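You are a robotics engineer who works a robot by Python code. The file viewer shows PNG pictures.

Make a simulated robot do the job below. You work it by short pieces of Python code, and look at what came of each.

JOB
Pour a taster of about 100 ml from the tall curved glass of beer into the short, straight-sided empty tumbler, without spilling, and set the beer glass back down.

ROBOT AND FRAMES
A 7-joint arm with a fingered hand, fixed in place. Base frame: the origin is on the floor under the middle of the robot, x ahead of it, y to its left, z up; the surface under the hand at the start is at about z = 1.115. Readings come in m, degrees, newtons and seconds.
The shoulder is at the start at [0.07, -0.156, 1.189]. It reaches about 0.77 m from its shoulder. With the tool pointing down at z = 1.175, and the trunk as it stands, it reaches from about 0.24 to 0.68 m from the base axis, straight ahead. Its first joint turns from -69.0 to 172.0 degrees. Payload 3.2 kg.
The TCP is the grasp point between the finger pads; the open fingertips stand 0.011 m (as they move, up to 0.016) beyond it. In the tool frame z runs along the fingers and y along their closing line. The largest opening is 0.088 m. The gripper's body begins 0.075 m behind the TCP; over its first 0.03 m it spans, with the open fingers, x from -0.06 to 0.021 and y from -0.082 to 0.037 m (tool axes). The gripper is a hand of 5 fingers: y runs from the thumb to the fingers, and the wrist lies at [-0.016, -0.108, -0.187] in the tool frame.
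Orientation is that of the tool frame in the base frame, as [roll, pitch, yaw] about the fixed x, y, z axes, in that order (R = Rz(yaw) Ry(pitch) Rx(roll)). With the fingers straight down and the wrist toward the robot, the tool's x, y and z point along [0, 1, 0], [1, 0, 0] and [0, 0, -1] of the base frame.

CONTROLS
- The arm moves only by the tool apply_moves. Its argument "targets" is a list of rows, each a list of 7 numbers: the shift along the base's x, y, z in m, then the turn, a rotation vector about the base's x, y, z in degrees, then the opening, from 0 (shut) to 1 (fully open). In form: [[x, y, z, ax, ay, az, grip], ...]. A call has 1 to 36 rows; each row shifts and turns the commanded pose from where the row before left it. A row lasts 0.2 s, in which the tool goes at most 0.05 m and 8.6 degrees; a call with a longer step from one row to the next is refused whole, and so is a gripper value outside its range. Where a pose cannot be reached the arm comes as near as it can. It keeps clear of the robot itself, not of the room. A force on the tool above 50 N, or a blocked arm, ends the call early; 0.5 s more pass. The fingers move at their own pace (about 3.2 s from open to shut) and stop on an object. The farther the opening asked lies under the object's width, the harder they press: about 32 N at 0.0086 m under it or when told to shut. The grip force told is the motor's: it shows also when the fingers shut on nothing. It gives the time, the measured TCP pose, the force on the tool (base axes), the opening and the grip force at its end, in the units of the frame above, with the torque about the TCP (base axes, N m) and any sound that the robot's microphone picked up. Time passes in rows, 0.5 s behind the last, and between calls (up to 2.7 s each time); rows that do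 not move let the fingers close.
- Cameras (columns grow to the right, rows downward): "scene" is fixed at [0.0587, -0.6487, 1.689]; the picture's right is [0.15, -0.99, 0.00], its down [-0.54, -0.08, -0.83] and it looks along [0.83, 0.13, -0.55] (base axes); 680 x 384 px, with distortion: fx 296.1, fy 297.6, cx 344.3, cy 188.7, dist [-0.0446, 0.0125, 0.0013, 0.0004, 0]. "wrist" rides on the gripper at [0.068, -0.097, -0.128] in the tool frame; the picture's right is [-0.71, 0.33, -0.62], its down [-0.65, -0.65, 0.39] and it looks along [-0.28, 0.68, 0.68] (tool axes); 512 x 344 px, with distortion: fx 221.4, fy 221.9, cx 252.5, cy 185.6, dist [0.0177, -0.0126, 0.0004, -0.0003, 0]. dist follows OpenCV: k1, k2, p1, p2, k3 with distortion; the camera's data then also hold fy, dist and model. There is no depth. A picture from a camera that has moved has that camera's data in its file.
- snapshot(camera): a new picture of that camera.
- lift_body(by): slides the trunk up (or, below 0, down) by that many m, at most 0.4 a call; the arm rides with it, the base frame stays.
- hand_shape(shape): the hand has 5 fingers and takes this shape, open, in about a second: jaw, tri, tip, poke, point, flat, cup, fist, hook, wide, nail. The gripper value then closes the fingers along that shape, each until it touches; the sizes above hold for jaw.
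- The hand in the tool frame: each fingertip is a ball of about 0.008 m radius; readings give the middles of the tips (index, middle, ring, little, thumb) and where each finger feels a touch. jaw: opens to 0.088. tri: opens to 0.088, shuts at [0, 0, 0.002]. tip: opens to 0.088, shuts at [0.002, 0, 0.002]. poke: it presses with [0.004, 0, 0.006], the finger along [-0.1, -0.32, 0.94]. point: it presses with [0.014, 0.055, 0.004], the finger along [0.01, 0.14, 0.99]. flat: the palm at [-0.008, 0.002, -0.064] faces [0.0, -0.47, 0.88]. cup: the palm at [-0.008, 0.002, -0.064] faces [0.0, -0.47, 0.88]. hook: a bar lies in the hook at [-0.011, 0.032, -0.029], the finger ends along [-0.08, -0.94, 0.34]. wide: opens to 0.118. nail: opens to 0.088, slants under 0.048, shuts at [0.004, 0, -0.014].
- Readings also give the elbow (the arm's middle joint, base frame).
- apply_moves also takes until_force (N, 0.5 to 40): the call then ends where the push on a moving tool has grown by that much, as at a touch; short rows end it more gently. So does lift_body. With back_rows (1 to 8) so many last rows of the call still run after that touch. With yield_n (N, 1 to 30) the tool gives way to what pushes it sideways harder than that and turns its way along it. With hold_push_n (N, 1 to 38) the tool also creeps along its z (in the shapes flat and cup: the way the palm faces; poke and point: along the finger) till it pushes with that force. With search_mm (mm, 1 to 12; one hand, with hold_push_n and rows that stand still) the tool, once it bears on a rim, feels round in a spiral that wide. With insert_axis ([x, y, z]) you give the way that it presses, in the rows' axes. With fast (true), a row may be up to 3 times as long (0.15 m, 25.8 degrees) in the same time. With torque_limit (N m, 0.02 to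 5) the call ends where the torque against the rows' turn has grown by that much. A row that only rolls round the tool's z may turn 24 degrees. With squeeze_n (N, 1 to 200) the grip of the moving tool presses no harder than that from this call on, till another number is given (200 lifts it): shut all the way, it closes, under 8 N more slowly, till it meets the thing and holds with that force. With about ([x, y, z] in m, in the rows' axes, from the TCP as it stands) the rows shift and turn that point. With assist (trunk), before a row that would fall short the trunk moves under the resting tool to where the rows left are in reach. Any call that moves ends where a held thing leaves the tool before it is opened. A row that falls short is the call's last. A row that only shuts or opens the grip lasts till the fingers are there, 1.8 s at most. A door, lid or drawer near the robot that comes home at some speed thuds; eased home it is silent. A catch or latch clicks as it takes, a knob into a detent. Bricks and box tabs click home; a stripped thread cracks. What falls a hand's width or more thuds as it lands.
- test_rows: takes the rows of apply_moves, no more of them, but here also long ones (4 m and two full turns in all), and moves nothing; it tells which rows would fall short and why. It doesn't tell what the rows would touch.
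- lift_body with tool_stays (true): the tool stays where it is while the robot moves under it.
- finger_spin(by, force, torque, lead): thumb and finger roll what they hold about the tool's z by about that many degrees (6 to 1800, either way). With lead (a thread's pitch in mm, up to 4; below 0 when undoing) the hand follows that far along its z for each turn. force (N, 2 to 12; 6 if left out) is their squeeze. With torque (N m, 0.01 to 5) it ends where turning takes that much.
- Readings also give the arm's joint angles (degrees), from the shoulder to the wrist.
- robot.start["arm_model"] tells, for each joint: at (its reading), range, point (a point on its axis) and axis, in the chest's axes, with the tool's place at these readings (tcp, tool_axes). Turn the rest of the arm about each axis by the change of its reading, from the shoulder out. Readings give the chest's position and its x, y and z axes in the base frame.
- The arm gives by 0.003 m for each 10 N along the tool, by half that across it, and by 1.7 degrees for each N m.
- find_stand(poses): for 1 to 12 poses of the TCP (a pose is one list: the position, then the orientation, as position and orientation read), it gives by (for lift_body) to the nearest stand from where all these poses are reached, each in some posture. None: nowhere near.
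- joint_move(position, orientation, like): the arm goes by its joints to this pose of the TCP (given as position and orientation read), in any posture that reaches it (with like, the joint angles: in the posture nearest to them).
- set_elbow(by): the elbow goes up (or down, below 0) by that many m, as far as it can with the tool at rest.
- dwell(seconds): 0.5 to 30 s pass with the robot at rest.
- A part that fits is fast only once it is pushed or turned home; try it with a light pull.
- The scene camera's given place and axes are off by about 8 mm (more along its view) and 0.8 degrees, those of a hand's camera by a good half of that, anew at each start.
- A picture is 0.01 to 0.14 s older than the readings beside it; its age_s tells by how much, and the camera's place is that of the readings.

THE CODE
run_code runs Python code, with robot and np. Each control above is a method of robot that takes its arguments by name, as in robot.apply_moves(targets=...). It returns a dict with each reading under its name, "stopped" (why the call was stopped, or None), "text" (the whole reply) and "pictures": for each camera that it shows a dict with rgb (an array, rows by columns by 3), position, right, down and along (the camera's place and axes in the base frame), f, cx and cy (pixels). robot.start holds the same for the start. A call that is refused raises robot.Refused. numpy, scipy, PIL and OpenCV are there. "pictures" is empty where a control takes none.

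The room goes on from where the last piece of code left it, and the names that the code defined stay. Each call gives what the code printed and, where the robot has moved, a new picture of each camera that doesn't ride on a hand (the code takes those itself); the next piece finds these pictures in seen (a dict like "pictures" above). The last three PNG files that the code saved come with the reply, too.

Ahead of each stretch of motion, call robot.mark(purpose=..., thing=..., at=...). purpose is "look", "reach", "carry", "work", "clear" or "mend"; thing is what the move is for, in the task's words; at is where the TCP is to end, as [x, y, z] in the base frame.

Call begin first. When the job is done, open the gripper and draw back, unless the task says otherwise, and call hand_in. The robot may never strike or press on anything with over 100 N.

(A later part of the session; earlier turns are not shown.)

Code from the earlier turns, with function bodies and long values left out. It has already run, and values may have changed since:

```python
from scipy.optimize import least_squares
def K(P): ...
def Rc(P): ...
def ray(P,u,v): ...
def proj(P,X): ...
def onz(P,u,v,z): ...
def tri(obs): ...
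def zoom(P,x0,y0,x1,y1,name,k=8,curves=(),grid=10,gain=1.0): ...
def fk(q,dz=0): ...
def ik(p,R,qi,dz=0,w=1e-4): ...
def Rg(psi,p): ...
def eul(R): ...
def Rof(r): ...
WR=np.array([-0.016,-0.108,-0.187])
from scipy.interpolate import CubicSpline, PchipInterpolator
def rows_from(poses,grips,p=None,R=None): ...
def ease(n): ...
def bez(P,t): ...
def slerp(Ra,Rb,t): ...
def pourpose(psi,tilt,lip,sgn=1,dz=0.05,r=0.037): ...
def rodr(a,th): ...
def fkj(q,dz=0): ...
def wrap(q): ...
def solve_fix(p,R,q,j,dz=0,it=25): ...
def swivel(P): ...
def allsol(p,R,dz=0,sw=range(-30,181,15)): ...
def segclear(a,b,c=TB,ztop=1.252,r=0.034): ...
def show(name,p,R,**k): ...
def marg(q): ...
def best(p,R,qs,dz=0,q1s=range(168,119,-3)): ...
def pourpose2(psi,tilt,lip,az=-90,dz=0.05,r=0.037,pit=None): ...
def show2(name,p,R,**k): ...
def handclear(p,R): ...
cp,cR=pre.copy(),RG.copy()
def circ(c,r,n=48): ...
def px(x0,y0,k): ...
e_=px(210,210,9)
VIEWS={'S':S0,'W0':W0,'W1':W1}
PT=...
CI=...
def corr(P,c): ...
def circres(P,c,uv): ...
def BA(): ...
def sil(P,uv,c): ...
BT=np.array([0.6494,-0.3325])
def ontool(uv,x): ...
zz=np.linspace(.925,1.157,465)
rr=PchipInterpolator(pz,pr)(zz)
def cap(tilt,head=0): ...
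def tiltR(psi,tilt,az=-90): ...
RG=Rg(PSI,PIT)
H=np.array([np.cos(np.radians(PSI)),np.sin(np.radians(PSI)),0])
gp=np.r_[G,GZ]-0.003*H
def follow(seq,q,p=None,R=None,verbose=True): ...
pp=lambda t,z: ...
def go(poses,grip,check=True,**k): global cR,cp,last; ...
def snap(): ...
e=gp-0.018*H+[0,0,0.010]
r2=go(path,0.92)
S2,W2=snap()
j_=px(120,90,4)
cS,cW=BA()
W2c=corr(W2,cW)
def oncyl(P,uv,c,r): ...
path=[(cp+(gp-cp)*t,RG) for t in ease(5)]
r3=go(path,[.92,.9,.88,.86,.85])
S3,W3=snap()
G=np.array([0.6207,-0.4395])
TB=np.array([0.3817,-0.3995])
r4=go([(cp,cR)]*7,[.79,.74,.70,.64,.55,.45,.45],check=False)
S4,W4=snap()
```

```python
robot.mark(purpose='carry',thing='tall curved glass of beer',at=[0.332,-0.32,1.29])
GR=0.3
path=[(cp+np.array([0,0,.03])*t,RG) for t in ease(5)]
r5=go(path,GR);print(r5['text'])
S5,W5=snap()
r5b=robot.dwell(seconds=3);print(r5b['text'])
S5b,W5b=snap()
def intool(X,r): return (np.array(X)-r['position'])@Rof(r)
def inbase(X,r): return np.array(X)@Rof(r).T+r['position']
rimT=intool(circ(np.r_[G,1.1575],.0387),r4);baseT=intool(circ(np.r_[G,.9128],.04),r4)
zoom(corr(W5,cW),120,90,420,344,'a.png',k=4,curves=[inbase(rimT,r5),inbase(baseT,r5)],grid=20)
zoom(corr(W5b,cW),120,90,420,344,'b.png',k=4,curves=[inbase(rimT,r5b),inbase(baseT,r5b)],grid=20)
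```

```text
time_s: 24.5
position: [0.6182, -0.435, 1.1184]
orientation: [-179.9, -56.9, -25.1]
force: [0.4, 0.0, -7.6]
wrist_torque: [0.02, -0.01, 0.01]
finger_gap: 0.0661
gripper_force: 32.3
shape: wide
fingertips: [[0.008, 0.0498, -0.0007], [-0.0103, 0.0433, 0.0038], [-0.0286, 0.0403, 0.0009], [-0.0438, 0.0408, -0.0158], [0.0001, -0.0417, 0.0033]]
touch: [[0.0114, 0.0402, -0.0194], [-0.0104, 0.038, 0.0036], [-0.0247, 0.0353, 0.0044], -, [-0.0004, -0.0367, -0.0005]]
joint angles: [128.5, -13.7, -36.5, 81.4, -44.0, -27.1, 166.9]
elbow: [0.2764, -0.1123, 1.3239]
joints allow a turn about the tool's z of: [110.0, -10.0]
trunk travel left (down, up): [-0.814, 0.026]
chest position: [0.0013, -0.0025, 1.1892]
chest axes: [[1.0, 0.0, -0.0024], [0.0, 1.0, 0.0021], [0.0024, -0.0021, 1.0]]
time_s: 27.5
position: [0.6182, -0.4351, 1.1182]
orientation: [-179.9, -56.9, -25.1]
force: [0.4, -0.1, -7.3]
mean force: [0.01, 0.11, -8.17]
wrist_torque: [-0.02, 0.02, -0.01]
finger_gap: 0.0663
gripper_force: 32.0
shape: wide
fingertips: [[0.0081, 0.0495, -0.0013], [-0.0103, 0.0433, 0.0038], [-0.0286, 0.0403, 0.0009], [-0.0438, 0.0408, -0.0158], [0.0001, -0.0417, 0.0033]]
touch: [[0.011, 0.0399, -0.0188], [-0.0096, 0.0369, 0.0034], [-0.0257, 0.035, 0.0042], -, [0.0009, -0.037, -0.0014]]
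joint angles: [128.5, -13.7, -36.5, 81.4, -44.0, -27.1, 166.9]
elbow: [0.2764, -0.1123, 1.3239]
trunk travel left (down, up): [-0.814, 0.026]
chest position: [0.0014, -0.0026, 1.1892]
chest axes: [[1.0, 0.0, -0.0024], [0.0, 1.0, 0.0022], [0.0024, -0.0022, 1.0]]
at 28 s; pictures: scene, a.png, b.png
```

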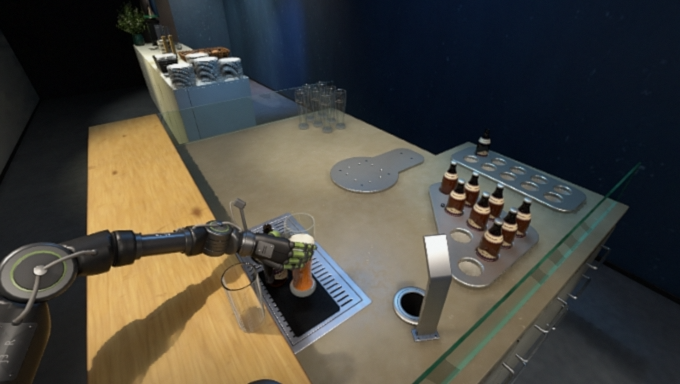

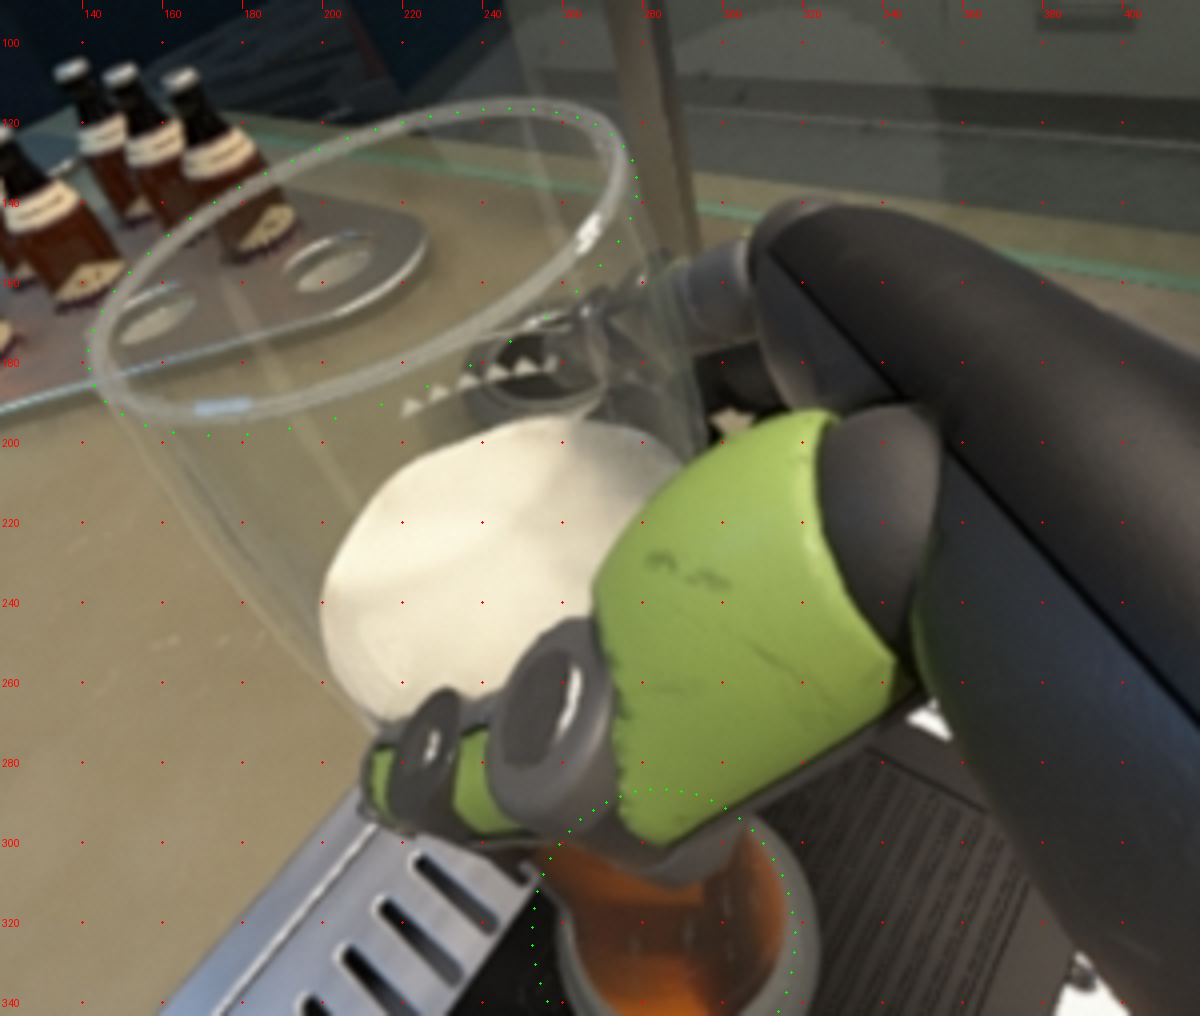

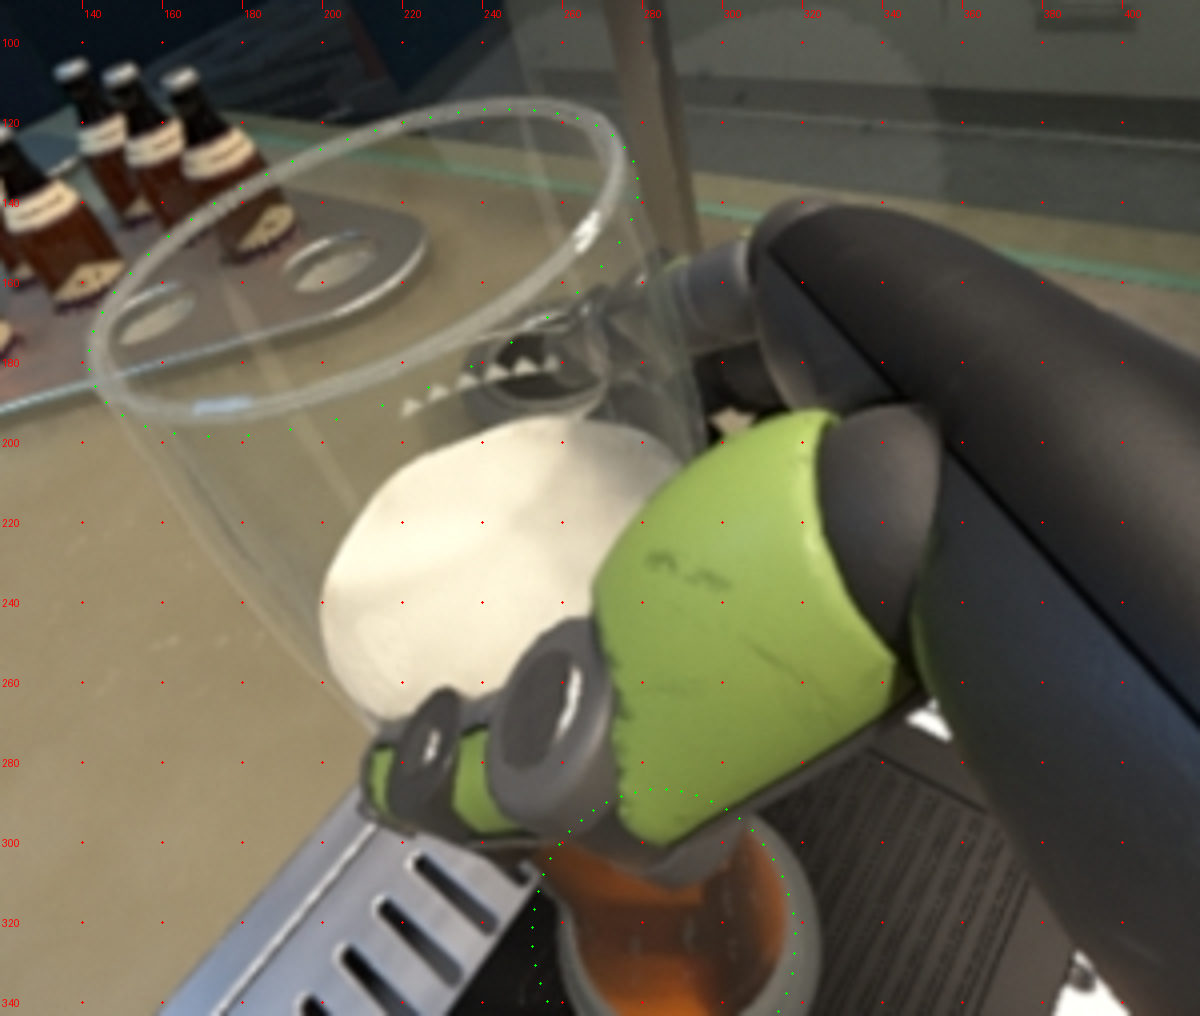

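```python
oz=np.array([.909,.925,.945,.97,1.0,1.03,1.06,1.088,1.12,1.1575]);orr=np.array([.04,.038,.031,.028,.029,.033,.037,.04,.041,.04])
GLS=intool(np.vstack([circ(np.r_[G,z],np.interp(z,oz,orr),24) for z in np.linspace(.909,1.1575,26)]),r4)
def seg(a,b,n=5): return list(np.linspace(a,b,n))
FING=np.array(seg([.008,.05,0],[.011,.049,-.022])+seg([.011,.049,-.022],[.012,.043,-.04])+seg([.012,.043,-.04],[.012,.028,-.066])+seg([-.01,.043,.004],[-.01,.047,-.03])+seg([-.01,.047,-.03],[-.01,.03,-.062])+seg([-.044,.041,-.016],[-.05,.04,-.045])+seg([-.05,.04,-.045],[-.05,.015,-.075]))
def cylc(X,c,r,zt): return np.hypot(np.maximum(np.linalg.norm(X[:,:2]-c,axis=1)-r,0),np.maximum(X[:,2]-zt,0)).min()
def clear(p,R):
    X=p+GLS@R.T;F=p+FING@R.T
    bar=np.hypot(np.maximum((X[:,0]-X[:,1]-.832)/1.414,0),np.maximum(X[:,2]-1.115,0)).min()
    return np.round([cylc(X,TB,.033,1.255),cylc(F,TB,.033,1.255)-.011,min(cylc(X,BT,.037,1.07),cylc(X,BT,.02,1.137)),bar],3)
def spline(way,n):
    way=np.array(way,float);d=np.diff(way,axis=0);s=np.r_[0,np.cumsum(np.sqrt((d[:,:3]**2).sum(1)+((d[:,3:]*.004)**2).sum(1)))];s/=s[-1]
    t=(np.arange(n)+.5)/n;v=np.minimum(1,np.minimum(t,1-t)/.2);v=np.sin(v*np.pi/2)**1.5;u=np.cumsum(v)/v.sum()
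    return [(w[:3],tiltR(w[3],w[4])) for w in PchipInterpolator(s,way)(u)]
way=[[*cp,-25,0],[.616,-.437,1.27,-25,0],[.607,-.428,1.35,-5,2],[.555,-.385,1.365,20,14],[.46,-.32,1.35,32,32],[.36,-.30,1.325,32,46]]
path=spline(way,36)
for a,b in path[::2]+path[-1:]: print(a.round(3),clear(a,b))
pp=lambda t,z:pourpose2(32,t,np.r_[TB,z],-90,dz=1.1575-1.087,r=.04)
print(robot.test_rows(targets=rows_from(path,GR))['text'].split('\n')[0])
for zl in (1.27,1.28):
    ex=[pp(57,zl+.015),pp(63,zl),pp(68,zl),pp(73,zl),pp(78,zl),pp(81,zl)]
    print(robot.test_rows(targets=rows_from(path[1::2]+ex,GR))['text'].split('\n')[0])
    for a,b in ex: print(a.round(3),clear(a,b))
_=follow(path[3::4],r5b['joint angles'])
```

```text
[ 0.618 -0.437  1.119] [0.169 0.105 0.035 0.122]
[ 0.618 -0.437  1.133] [0.169 0.105 0.035 0.122]
[ 0.618 -0.437  1.166] [0.169 0.105 0.035 0.122]
[ 0.617 -0.437  1.21 ] [0.168 0.104 0.035 0.121]
[ 0.617 -0.437  1.251] [0.168 0.103 0.035 0.121]
[ 0.615 -0.437  1.289] [0.166 0.106 0.052 0.119]
[ 0.612 -0.433  1.326] [0.163 0.118 0.048 0.119]
[ 0.607 -0.428  1.349] [0.158 0.13  0.053 0.119]
[ 0.596 -0.419  1.358] [0.144 0.13  0.054 0.107]
[ 0.577 -0.403  1.363] [0.121 0.123 0.058 0.089]
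[ 0.555 -0.385  1.365] [0.098 0.113 0.07  0.08 ]
[ 0.53  -0.364  1.363] [0.081 0.095 0.097 0.07 ]
[ 0.5   -0.341  1.358] [0.077 0.071 0.141 0.064]
[ 0.468 -0.323  1.351] [0.071 0.052 0.19  0.062]
[ 0.434 -0.312  1.344] [0.066 0.038 0.236 0.061]
[ 0.399 -0.304  1.336] [0.062 0.033 0.262 0.059]
[ 0.372 -0.301  1.328] [0.059 0.039 0.279 0.057]
[ 0.361 -0.3    1.325] [0.058 0.037 0.286 0.056]
[ 0.36  -0.3    1.325] [0.058 0.037 0.287 0.056]
would fall short: row 33, 34 (row 33: the arm would meet the robot's body; short by 0.003 m and 0.0 degrees; another posture of the arm reaches the last pose; with assist the robot looks for a place from which the rows are in reach)
would fall short: row 17, 18 (row 17: the arm would meet the robot's body; short by 0.006 m and 1.0 degrees; another posture of the arm reaches the last pose; with assist the robot looks for a place from which the rows are in reach)
[ 0.331 -0.319  1.28 ] [0.013 0.008 0.281 0.033]
[ 0.331 -0.319  1.274] [0.005 0.01  0.273 0.04 ]
[ 0.332 -0.319  1.281] [0.006 0.012 0.273 0.06 ]
[ 0.332 -0.321  1.288] [0.008 0.013 0.273 0.08 ]
[ 0.333 -0.322  1.294] [0.009 0.014 0.272 0.101]
[ 0.334 -0.323  1.298] [0.01  0.015 0.272 0.114]
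would fall short: row 17, 18 (row 17: the arm would meet the robot's body; short by 0.006 m and 1.0 degrees; another posture of the arm reaches the last pose; with assist the robot looks for a place from which the rows are in reach)
[ 0.331 -0.319  1.29 ] [0.021 0.009 0.287 0.043]
[ 0.331 -0.319  1.284] [0.012 0.01  0.279 0.05 ]
[ 0.332 -0.319  1.291] [0.015 0.012 0.278 0.07 ]
[ 0.332 -0.321  1.298] [0.017 0.015 0.278 0.09 ]
[ 0.333 -0.322  1.304] [0.019 0.017 0.278 0.111]
[ 0.334 -0.323  1.308] [0.02  0.018 0.278 0.124]
1 [ 0.618 -0.437  1.148] [132. -11. -35.  80. -44. -29. 162.] elb [ 0.269 -0.121  1.337] wr [ 0.514 -0.27   1.236] 0.0
2 [ 0.617 -0.437  1.231] [142.  -7. -31.  74. -42. -38. 149.] elb [ 0.243 -0.139  1.369] wr [ 0.513 -0.27   1.319] 0.0
3 [ 0.614 -0.435  1.308] [150.  -2. -27.  68. -41. -42. 135.] elb [ 0.215 -0.16   1.392] wr [ 0.496 -0.278  1.397] 0.0
4 [ 0.603 -0.425  1.354] [165.  11. -18.  72. -41. -35. 111.] elb [ 0.157 -0.211  1.416] wr [ 0.44  -0.318  1.447] 0.0
5 [ 0.566 -0.394  1.364] [169.   2. -37.  77.  27. -40.  53.] elb [ 0.139 -0.181  1.428] wr [ 0.382 -0.358  1.472] 0.0
6 [ 0.515 -0.353  1.361] [170.  -6. -49.  83.  50. -60.  36.] elb [ 0.132 -0.152  1.431] wr [ 0.338 -0.37   1.483] 0.0
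7 [ 0.451 -0.317  1.348] [170. -14. -61.  93.  60. -79.  31.] elb [ 0.128 -0.117  1.429] wr [ 0.289 -0.37   1.481] 0.0
8 [ 0.384 -0.302  1.332] [169. -20. -71. 102.  60. -92.  29.] elb [ 0.124 -0.094  1.425] wr [ 0.233 -0.374  1.469] 0.0
9 [ 0.36  -0.3    1.325] [169. -21. -74. 105.  59. -96.  27.] elb [ 0.122 -0.091  1.425] wr [ 0.213 -0.378  1.464] 0.0
at 28 s; pictures: scene
```

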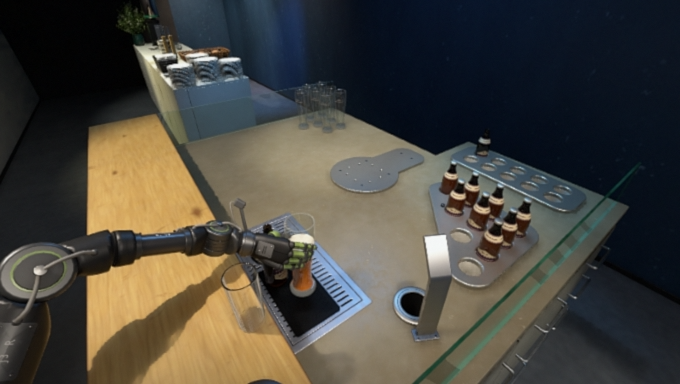

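```python
S4c=corr(S4,cS)
for uv in [(292.5,253),(306,254),(312.5,254.5),(315.5,255)]:
    o=intool(S4c['position'],r4);d=Rof(r4).T@ray(S4c,*uv);print([(o+d*(y-o[1])/d[1]).round(3) for y in(.03,.04,.05)])
way=[[*cp,-25,0],[.616,-.437,1.27,-25,0],[.607,-.428,1.35,-7,4],[.555,-.385,1.367,18,17],[.465,-.33,1.352,32,34],[.365,-.315,1.325,34,48]]
path=spline(way,36)
print(np.min([clear(a,b) for a,b in path],0))
Q=follow(path,r5b['joint angles'],verbose=False);print(np.abs(np.diff(Q,axis=0)).max(0).round(0),Q[-1].round(0))
r6=go(path,GR);print(r6['text'],cp,eul(cR))
S6,W6=snap()
trim=circ(np.r_[TB,1.254],.0312);tbase=circ(np.r_[TB,1.115],.029)
zoom(corr(W6,cW),120,20,420,344,'a.png',k=4,curves=[inbase(rimT,r6),inbase(baseT,r6),trim,tbase],grid=20)
zoom(S6,100,170,320,350,'b.png',k=6)
```

```text
[array([ 0.017,  0.03 , -0.079]), array([ 0.024,  0.04 , -0.094]), array([ 0.03 ,  0.05 , -0.109])]
[array([ 0.006,  0.03 , -0.015]), array([ 0.013,  0.04 , -0.031]), array([ 0.019,  0.05 , -0.048])]
[array([-0.  ,  0.03,  0.02]), array([0.007, 0.04 , 0.003]), array([ 0.013,  0.05 , -0.015])]
[array([-0.004,  0.03 ,  0.038]), array([0.003, 0.04 , 0.02 ]), array([0.01 , 0.05 , 0.002])]
[0.048 0.027 0.035 0.06 ]
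[ 4.  7. 11.  2. 30.  5. 21.] [170. -15. -72. 100.  56. -97.  28.]
time_s: 35.7
position: [0.3643, -0.3137, 1.3254]
orientation: [-116.3, -34.1, -14.8]
force: [0.4, -0.5, -8.5]
wrist_torque: [-0.38, -0.26, 0.04]
finger_gap: 0.064
gripper_force: 32.3
shape: wide
fingertips: [[0.0086, 0.0507, -0.0017], [-0.0102, 0.0453, 0.0022], [-0.0275, 0.0408, 0.0006], [-0.0454, 0.0411, -0.0173], [-0.0003, -0.0402, 0.0023]]
touch: [[0.0114, 0.0411, -0.0202], [-0.0091, 0.0403, 0.0043], [-0.027, 0.0374, 0.0029], -, [-0.0001, -0.0359, -0.0011]]
joint angles: [167.1, -16.5, -74.9, 100.2, 58.8, -99.2, 26.6]
elbow: [0.1323, -0.1114, 1.4267]
joints allow a turn about the tool's z of: [40.0, -110.0]
trunk travel left (down, up): [-0.814, 0.026]
chest position: [-0.0, -0.0028, 1.1898]
chest axes: [[1.0, 0.0, -0.0008], [0.0, 1.0, 0.0019], [0.0008, -0.0019, 1.0]] [ 0.365 -0.315  1.325] [-116.12310993  -34.13745203  -14.85095595]
at 36 s; pictures: scene, a.png, b.png
```

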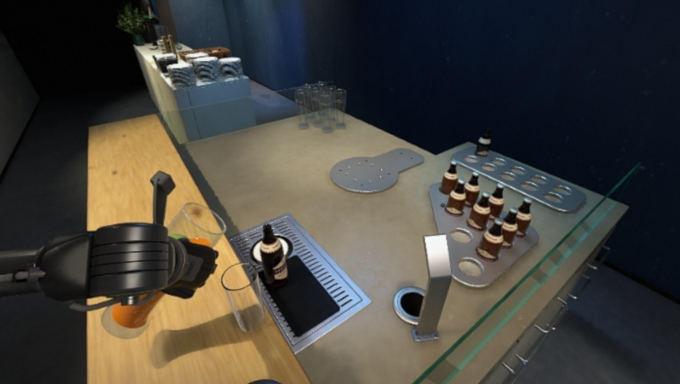

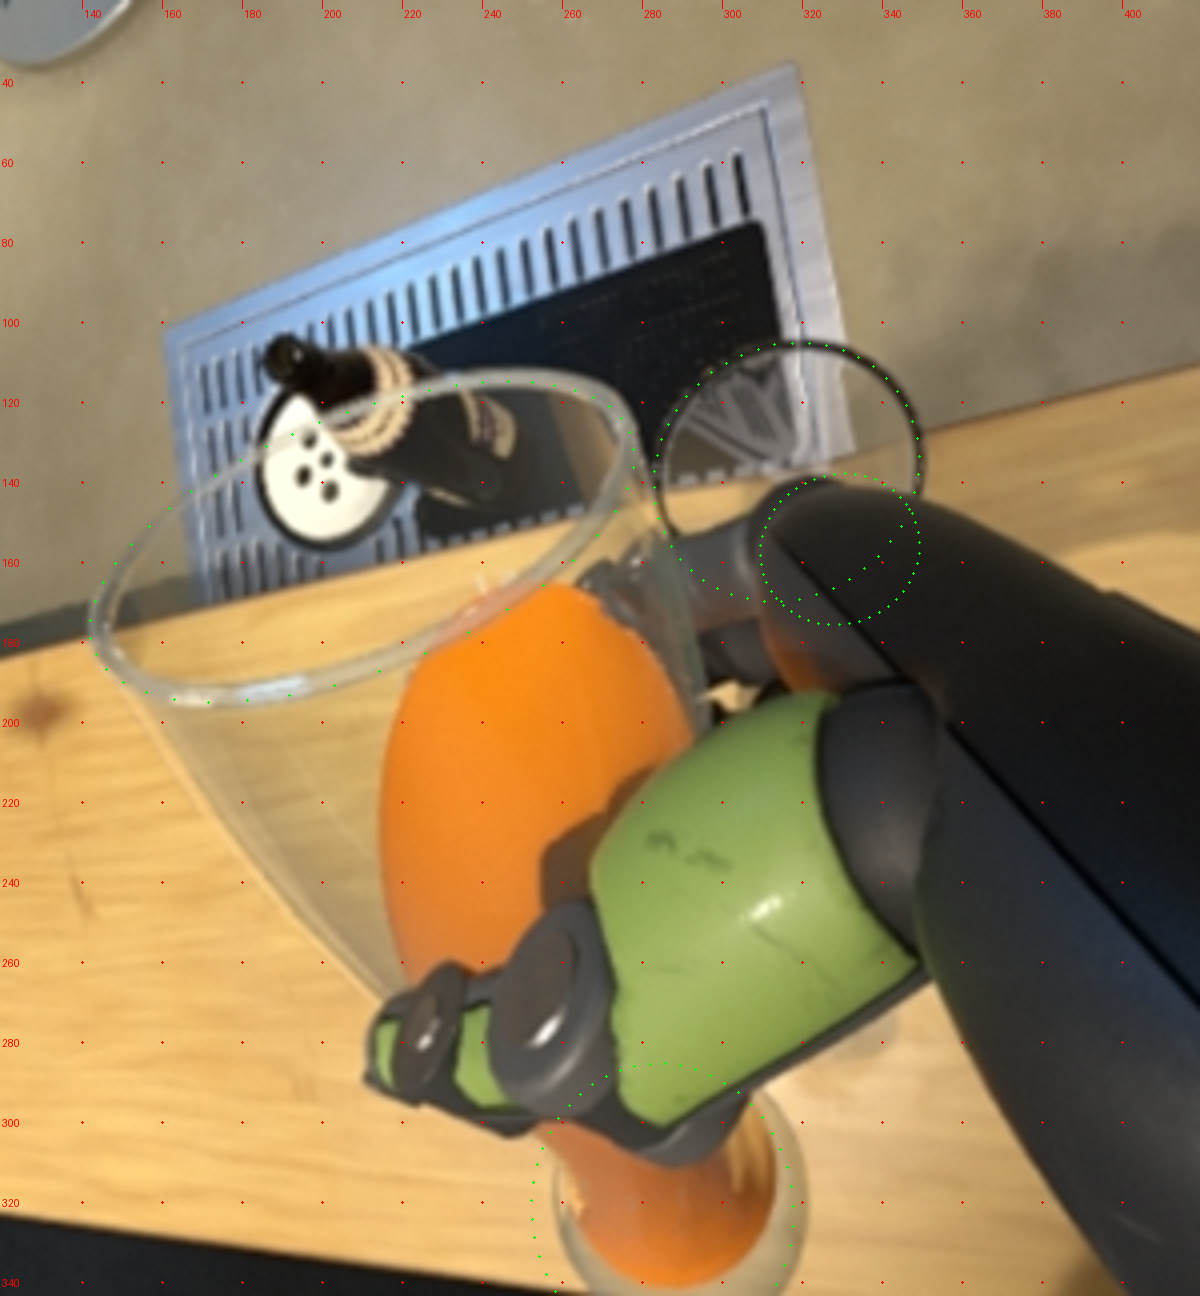

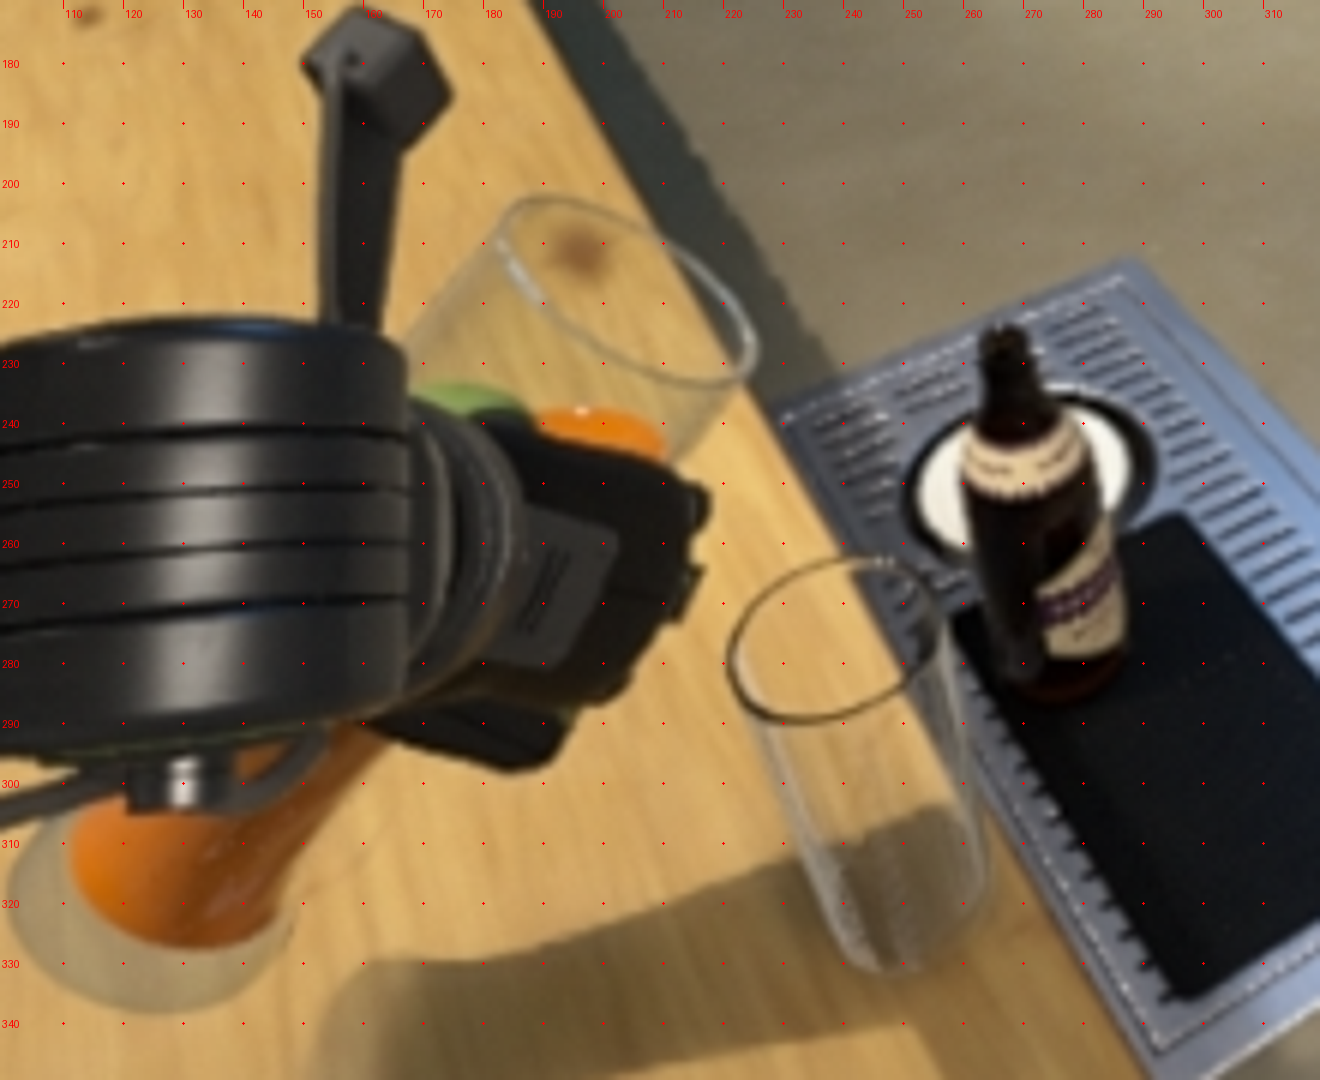

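```python
k_=px(120,20,4);l_=px(100,170,6)
VIEWS['W6']=W6
CI['trim'][1]['W6']=[k_(*p) for p in [(672,535),(658,480),(672,420),(715,370),(770,346),(820,343),(875,368),(912,415),(923,460),(919,497)]]
PT[18]['W6']=k_(795,60);PT[-1]['W6']=k_(285,355);PT.append({'S':e_(707,22),'W6':k_(161,329)})
cS,cW=BA()
S6c,W6c=corr(S6,cS),corr(W6,cW)
def ring(c,ax,r,n=360):
    ax=ax/np.linalg.norm(ax);u=np.cross(ax,[1,0,0.]);u/=np.linalg.norm(u);v=np.cross(ax,u);t=np.linspace(0,2*np.pi,n+1)[:,None]
    return c+r*(np.cos(t)*u+np.sin(t)*v)
def curveres(P,X,uv):
    p=proj(P,X);o=[]
    for q in np.array(uv):
        i=np.argmin(np.linalg.norm((p[1:]+p[:-1])/2-q,axis=1));t=p[i+1]-p[i];t/=np.linalg.norm(t);o.append(t[0]*(q-p[i])[1]-t[1]*(q-p[i])[0])
    return np.array(o)
rw=[k_(*p) for p in [(100,615),(125,555),(200,482),(320,418),(420,386),(510,375),(590,388),(629,440),(605,510),(535,575),(440,637),(290,688),(190,695),(120,670)]]
rs=[l_(*p) for p in [(500,238),(515,205),(550,198),(620,218),(700,275),(745,325),(750,365),(700,386),(620,362),(560,320),(520,277)]]
bw=[k_(*p) for p in [(556,1175),(555,1225),(580,1283),(770,1285),(803,1235),(805,1165),(770,1103)]]
bs=[l_(*p) for p in [(25,845),(7,895),(30,955),(90,1000),(160,1015),(230,998),(280,955)]]
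def f(x):
    ax=np.array([x[3],x[4],1.]);ax/=np.linalg.norm(ax);A=ring(x[:3],ax,.0387);B=ring(x[:3]-.2447*ax,ax,.04)
    return np.r_[curveres(W6c,A,rw)/1.5,curveres(S6c,A,rs),curveres(W6c,B,bw)/1.5,curveres(S6c,B,bs)]
s=least_squares(f,np.r_[inbase(rimT,r6).mean(0),.6,-.9],diff_step=1e-5);ax=np.r_[s.x[3:],1];ax/=np.linalg.norm(ax);rc=s.x[:3]
print(s.fun.round(1));print('rim centre',rc,inbase(rimT,r6).mean(0),'tilt',np.degrees(np.arccos(ax[2])),'az',np.degrees(np.arctan2(ax[1],ax[0])))
RC=cR.T@(rc-cp);AX=cR.T@ax;print(RC,AX)
def surf(rc,ax,zs):
    u=np.array([0,0,-1.])+ax[2]*ax;u/=np.linalg.norm(u);v=np.cross(ax,u);o=[]
    for t in np.linspace(0,2*np.pi,181):
        X=rc+(zz-1.157)[:,None]*ax+rr[:,None]*(np.cos(t)*u+np.sin(t)*v);o.append([np.interp(zs,X[:,2],X[:,k]) for k in range(3)])
    return np.array(o)
lw=[k_(*p) for p in [(405,980),(383,880),(380,790),(395,715),(420,660),(560,585),(600,600),(650,655),(690,735)]]
for zs in np.arange(1.315,1.335,.002): print(round(zs,3),curveres(W6c,surf(rc,ax,zs),lw).round(1),curveres(S6c,surf(rc,ax,zs),[l_(580,408),l_(640,420),l_(664,445)]).round(1),round(cap(np.degrees(np.arccos(ax[2])),zs-(rc[2]-.0383*np.sqrt(1-ax[2]**2)))))
```

```text
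rms 0.5718805481538629 cs [-0.0032  0.0049 -0.0054] [ 0.25 -0.21 -0.1 ] cw [ 0.0018 -0.0029  0.0084] [ 0.47 -0.    0.17]
trim [ 0.3812 -0.3997  1.2545  0.031 ] [0.0008 0.0004 0.0014 0.0003]
brim [ 0.6207 -0.4398  1.1571  0.0387] [0.0006 0.0007 0.0005 0.0002]
foam [ 0.621  -0.4398  1.0886  0.0374] [0.0006 0.0007 0.0008 0.0003]
bbase [ 0.6209 -0.4394  0.9119  0.0399] [0.001  0.0009 0.0021 0.0007]
[[ 0.6181 -0.646   0.9026]
 [ 0.4494 -0.4439  0.908 ]
 [ 0.6474 -0.3356  1.1361]
 [ 0.9996 -0.262   0.9076]]
[-0.5  0.1  0.5  0.1 -0.  -0.1  0.   0.1  0.3 -0.3  0.2  0.1  0.  -0.4
  0.3  0.7  0.6  0.2 -0.5  0.  -0.2 -0.3 -0.2 -0.5 -0.4 -1.2 -0.6 -0.4
 -1.6 -0.2  0.1 -0.7 -0.4  0.3  0.5  0.6  0.4 -0.5 -0.8]
rim centre [ 0.39836142 -0.35536702  1.37052082] [ 0.39702053 -0.35545276  1.37184151] tilt 46.82261975669487 az -54.268619611191205
[ 0.06079958  0.00104736 -0.03342064] [ 0.85028603 -0.02077049 -0.52591087]
1.315 [-0.9 -2.6 -2.7 -3.2 -3.6 -3.3 -2.  -1.9 -0.7] [-1.2 -1.7 -1.5] 424
1.317 [-1.7 -3.9 -4.5 -5.3 -6.1 -6.  -4.  -2.9 -1. ] [-2.3 -3.2 -2.4] 436
1.319 [-2.4 -5.2 -6.2 -7.4 -8.6 -8.6 -5.9 -3.9 -1.3] [-3.5 -4.7 -3. ] 448
1.321 [ -3.1  -6.5  -7.9  -9.5 -11.  -11.1  -7.6  -4.7  -1.4] [-4.6 -6.1 -3.3] 460
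1.323 [ -3.8  -7.7  -9.6 -11.5 -13.5 -13.4  -9.2  -5.5  -1.5] [-5.8 -7.5 -3.5] 472
1.325 [ -4.4  -8.9 -11.2 -13.5 -15.9 -15.6 -10.7  -6.1  -1.4] [-6.9 -8.9 -3.4] 485
1.327 [ -4.9 -10.1 -12.9 -15.5 -18.3 -17.5 -12.   -6.6  -1.3] [-7.9 -9.1 -3.3] 498
1.329 [ -5.4 -11.3 -14.5 -17.5 -20.7 -19.2 -13.1  -7.   -1.1] [-9.  -8.8 -3. ] 510
1.331 [ -5.8 -12.4 -16.1 -19.5 -23.  -20.7 -14.1  -7.3  -0.8] [-10.1  -8.5  -2.7] 523
1.333 [ -6.2 -13.5 -17.6 -21.4 -25.3 -21.9 -14.9  -7.5  -0.4] [-11.1  -8.1  -2.4] 536
1.335 [ -6.4 -14.5 -19.1 -23.3 -27.6 -23.  -15.6  -7.5   0.1] [-12.1  -7.6  -1.9] 549
at 36 s; pictures: none, as the robot has not moved
```

```python
TB=np.array([0.3812,-0.3997]);Rref=cR.copy();ax0=ax.copy();al0=np.degrees(np.arctan2(ax[1],ax[0]));ta0=np.degrees(np.arccos(ax[2]))
FING=np.array(seg([.008,.051,0],[.012,.049,-.018])+seg([.012,.049,-.018],[.014,.043,-.035])+seg([.014,.043,-.035],[.014,.026,-.071])+seg([-.01,.045,.004],[-.01,.048,-.03])+seg([-.01,.048,-.03],[-.01,.03,-.066])+seg([-.044,.041,-.016],[-.05,.04,-.045])+seg([-.05,.04,-.045],[-.05,.015,-.075]))
def PP(al,ta,zl,off=.013,spin=0):
    d0=np.array([np.cos(np.radians(al0)),np.sin(np.radians(al0)),0]);d=np.array([np.cos(np.radians(al)),np.sin(np.radians(al)),0])
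    R=rodr(np.array([0,0,1.]),np.radians(al-al0))@rodr(np.cross([0,0,1],d0),np.radians(ta-ta0))@rodr(ax0,np.radians(spin))@Rref
    a=R@AX;u=np.array([0,0,-1.])+a[2]*a;u/=np.linalg.norm(u)
    return np.r_[TB,zl]-off*d-.0385*u-R@RC,R
for al in (-56,-59,-62):
    ex=[PP(al,56,1.305,.018),PP(al,63,1.28),PP(al,68,1.276),PP(al,73,1.276),PP(al,77,1.276)]
    print(al,robot.test_rows(targets=rows_from(ex+ex[-2::-1],GR))['text'].split('\n')[0][:120])
    for a,b in ex: print('  ',a.round(3),clear(a,b),'wrist px',proj(S6c,a+b@WR).round(0))
print(proj(S6c,cp+cR@WR))
a,b=PP(-59,71,1.276)
tf=lambda X:((X-a)@b)@cR.T+cp
zoom(W6c,200,40,400,220,'a.png',k=5,curves=[tf(trim),tf(tbase),tf(circ(np.r_[TB,1.165],.028))],grid=20)
```

```text
-56 every row is in reach
   [ 0.323 -0.32   1.3  ] [0.032 0.017 0.299 0.054] wrist px [[137. 303.]]
   [ 0.326 -0.324  1.285] [0.012 0.011 0.283 0.055] wrist px [[168. 306.]]
   [ 0.327 -0.325  1.288] [0.011 0.012 0.28  0.071] wrist px [[181. 301.]]
   [ 0.327 -0.326  1.295] [0.014 0.014 0.28  0.091] wrist px [[193. 295.]]
   [ 0.328 -0.327  1.3  ] [0.015 0.016 0.28  0.108] wrist px [[203. 291.]]
-59 every row is in reach
   [ 0.328 -0.317  1.3  ] [0.032 0.017 0.296 0.054] wrist px [[128. 302.]]
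   [ 0.33  -0.321  1.285] [0.012 0.011 0.282 0.055] wrist px [[158. 306.]]
   [ 0.331 -0.322  1.288] [0.011 0.012 0.279 0.071] wrist px [[172. 302.]]
   [ 0.331 -0.323  1.295] [0.014 0.014 0.279 0.091] wrist px [[184. 297.]]
   [ 0.332 -0.325  1.3  ] [0.015 0.016 0.279 0.108] wrist px [[194. 293.]]
-62 every row is in reach
   [ 0.332 -0.314  1.3  ] [0.032 0.017 0.294 0.054] wrist px [[119. 301.]]
   [ 0.334 -0.319  1.285] [0.012 0.011 0.28  0.055] wrist px [[150. 306.]]
   [ 0.335 -0.32   1.288] [0.011 0.012 0.278 0.071] wrist px [[163. 303.]]
   [ 0.335 -0.321  1.295] [0.014 0.014 0.278 0.091] wrist px [[175. 297.]]
   [ 0.336 -0.322  1.3  ] [0.015 0.016 0.278 0.108] wrist px [[185. 294.]]
[[133.06795683 258.66788474]]
at 36 s; pictures: scene, a.png
```

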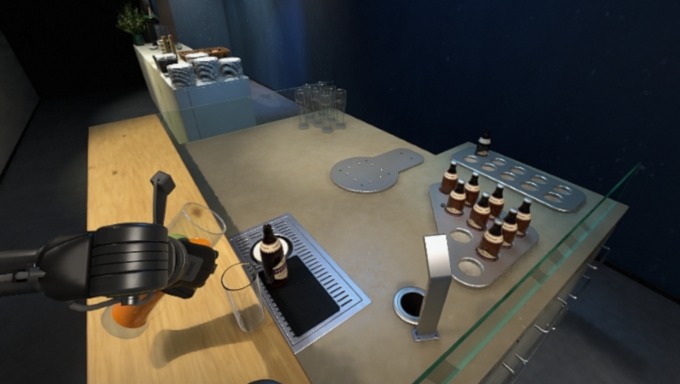

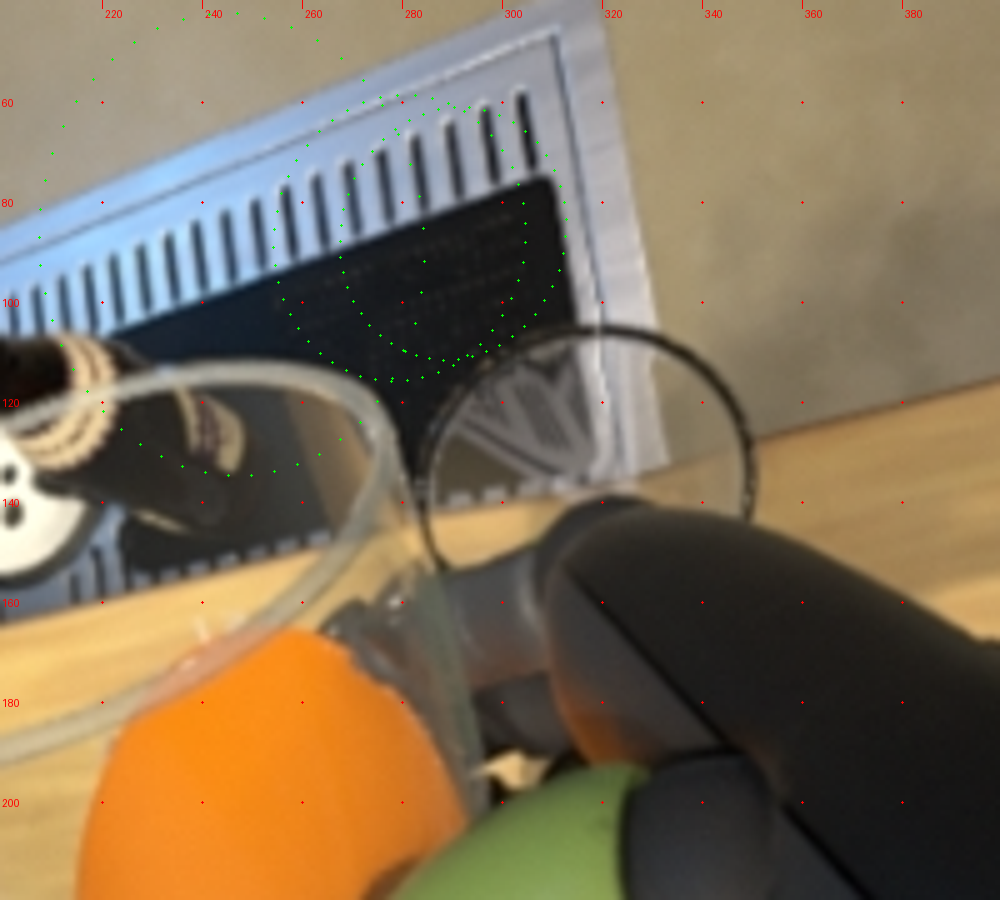

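```python
AL=-59;ZL=1.276
e=PP(AL,62,1.279)
robot.mark(purpose='work',thing='tall curved glass of beer',at=[float(x) for x in PP(AL,73,ZL)[0].round(3)])
path=[(bez([cp,[0.332,-0.314,1.315],e[0]],t),slerp(cR,e[1],t)) for t in ease(14)]
print(np.min([clear(a,b) for a,b in path],0))
r7=go(path,GR)
r7=robot.dwell(seconds=5);print(r7['text'],cp,eul(cR))
def lipof(r):
    a=Rof(r)@AX;u=np.array([0,0,-1.])+a[2]*a;u/=np.linalg.norm(u);c=np.array(r['position'])+Rof(r)@RC;return c+.0385*u,c,a
def view(r,n='ab'):
    S_,W_=snap();L,c,a=lipof(r)
    drop=np.array([L-[0,0,z] for z in np.arange(0,.16,.01)])
    zoom(corr(W_,cW),130,10,350,270,n[0]+'.png',k=4,curves=[ring(c,a,.0387,36),trim,drop],grid=20)
    zoom(corr(S_,cS),170,200,300,345,n[1]+'.png',k=7,curves=[ring(c,a,.0387,24),drop])
    return S_,W_
S7,W7=view(r7)
```

```text
[0.01  0.01  0.281 0.05 ]
time_s: 43.9
position: [0.33, -0.3215, 1.2841]
orientation: [-105.6, -22.0, -24.6]
force: [-0.3, -0.6, -8.6]
mean force: [0.04, 0.11, -8.17]
wrist_torque: [-0.44, -0.32, 0.0]
finger_gap: 0.0594
gripper_force: 32.3
shape: wide
fingertips: [[0.0119, 0.0478, -0.0012], [-0.0091, 0.0438, 0.0031], [-0.0267, 0.0433, 0.0], [-0.0447, 0.0349, -0.0133], [-0.0127, -0.0406, 0.0002]]
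touch: [[0.0117, 0.0385, -0.0179], [-0.0089, 0.04, 0.0036], [-0.0258, 0.0385, 0.003], -, [-0.0108, -0.0359, -0.0031]]
joint angles: [166.1, -12.4, -77.8, 105.9, 54.0, -103.8, 30.1]
elbow: [0.1395, -0.129, 1.4313]
trunk travel left (down, up): [-0.814, 0.026]
chest position: [-0.0002, -0.0029, 1.1896]
chest axes: [[1.0, 0.0, -0.0007], [0.0, 1.0, 0.002], [0.0007, -0.002, 1.0]] [ 0.33007787 -0.32142929  1.2827402 ] [-105.79622646  -21.97484711  -24.47722267]
at 44 s; pictures: scene, a.png, b.png
```

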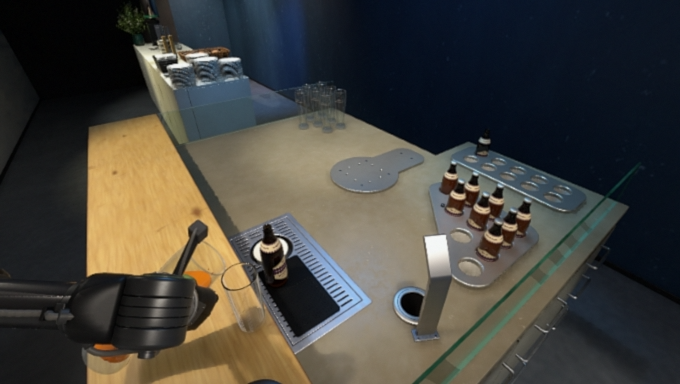

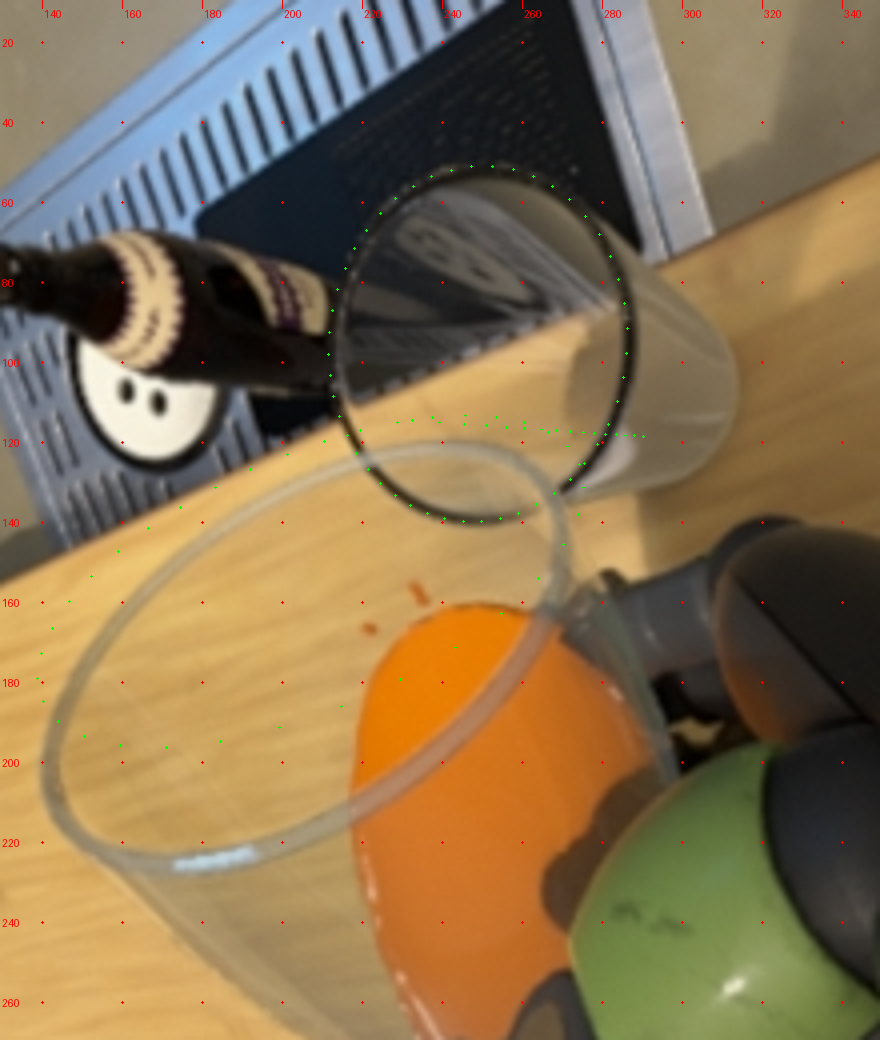

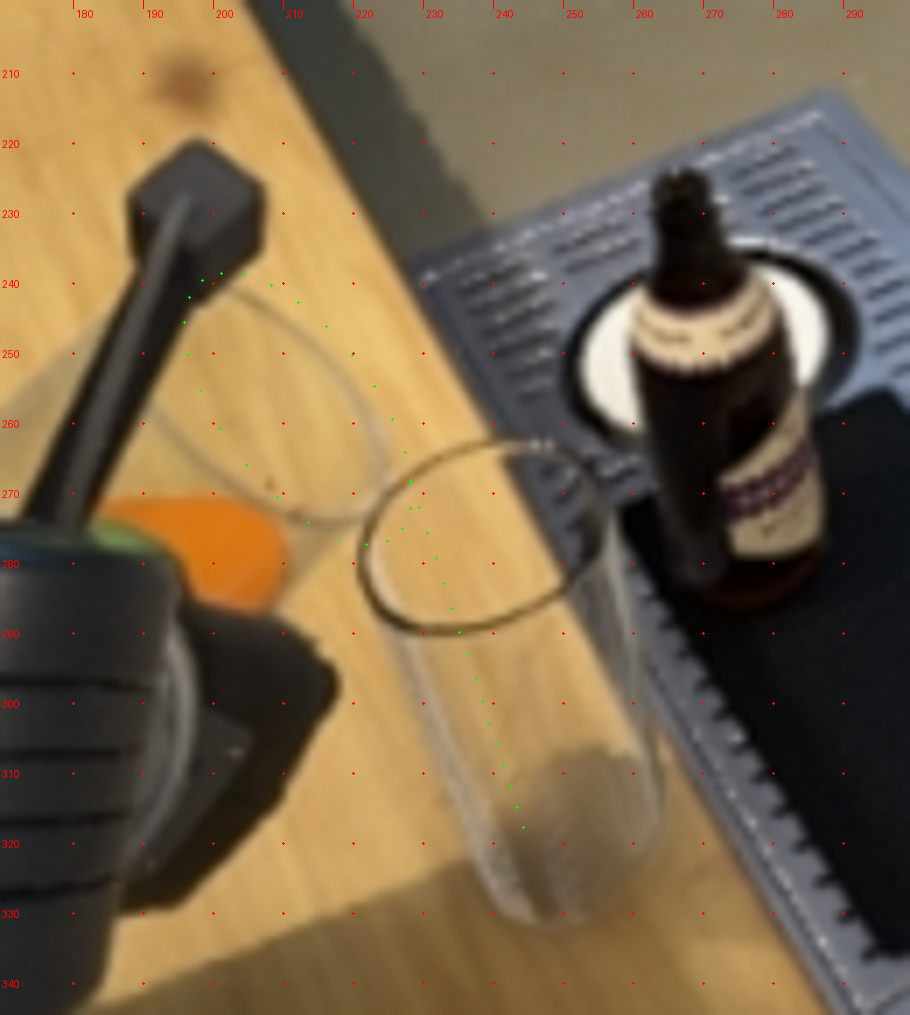

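```python
r8=robot.dwell(seconds=0.5);print(r8['text'])
S8,W8=snap()
zoom(W8,120,20,420,344,'a.png',k=4,grid=20)
zoom(S8,60,200,280,384,'b.png',k=6,gain=1.3)
```

```text
time_s: 44.4
position: [0.33, -0.3214, 1.2841]
orientation: [-105.6, -22.0, -24.6]
force: [0.0, -0.2, -8.3]
mean force: [-0.08, 0.01, -7.92]
wrist_torque: [-0.45, -0.31, -0.01]
finger_gap: 0.0594
gripper_force: 31.7
shape: wide
fingertips: [[0.0119, 0.0478, -0.0012], [-0.0091, 0.0438, 0.0031], [-0.0267, 0.0433, 0.0], [-0.0447, 0.0349, -0.0133], [-0.0127, -0.0406, 0.0002]]
touch: [[0.0118, 0.038, -0.0174], [-0.0095, 0.0394, 0.0029], [-0.0262, 0.0384, 0.0029], -, [-0.0114, -0.0359, -0.0026]]
joint angles: [166.1, -12.4, -77.8, 105.9, 54.0, -103.8, 30.1]
elbow: [0.1395, -0.129, 1.4313]
trunk travel left (down, up): [-0.814, 0.026]
chest position: [-0.0002, -0.0029, 1.1896]
chest axes: [[1.0, 0.0, -0.0007], [0.0, 1.0, 0.002], [0.0007, -0.002, 1.0]]
at 44 s; pictures: scene, a.png, b.png
```

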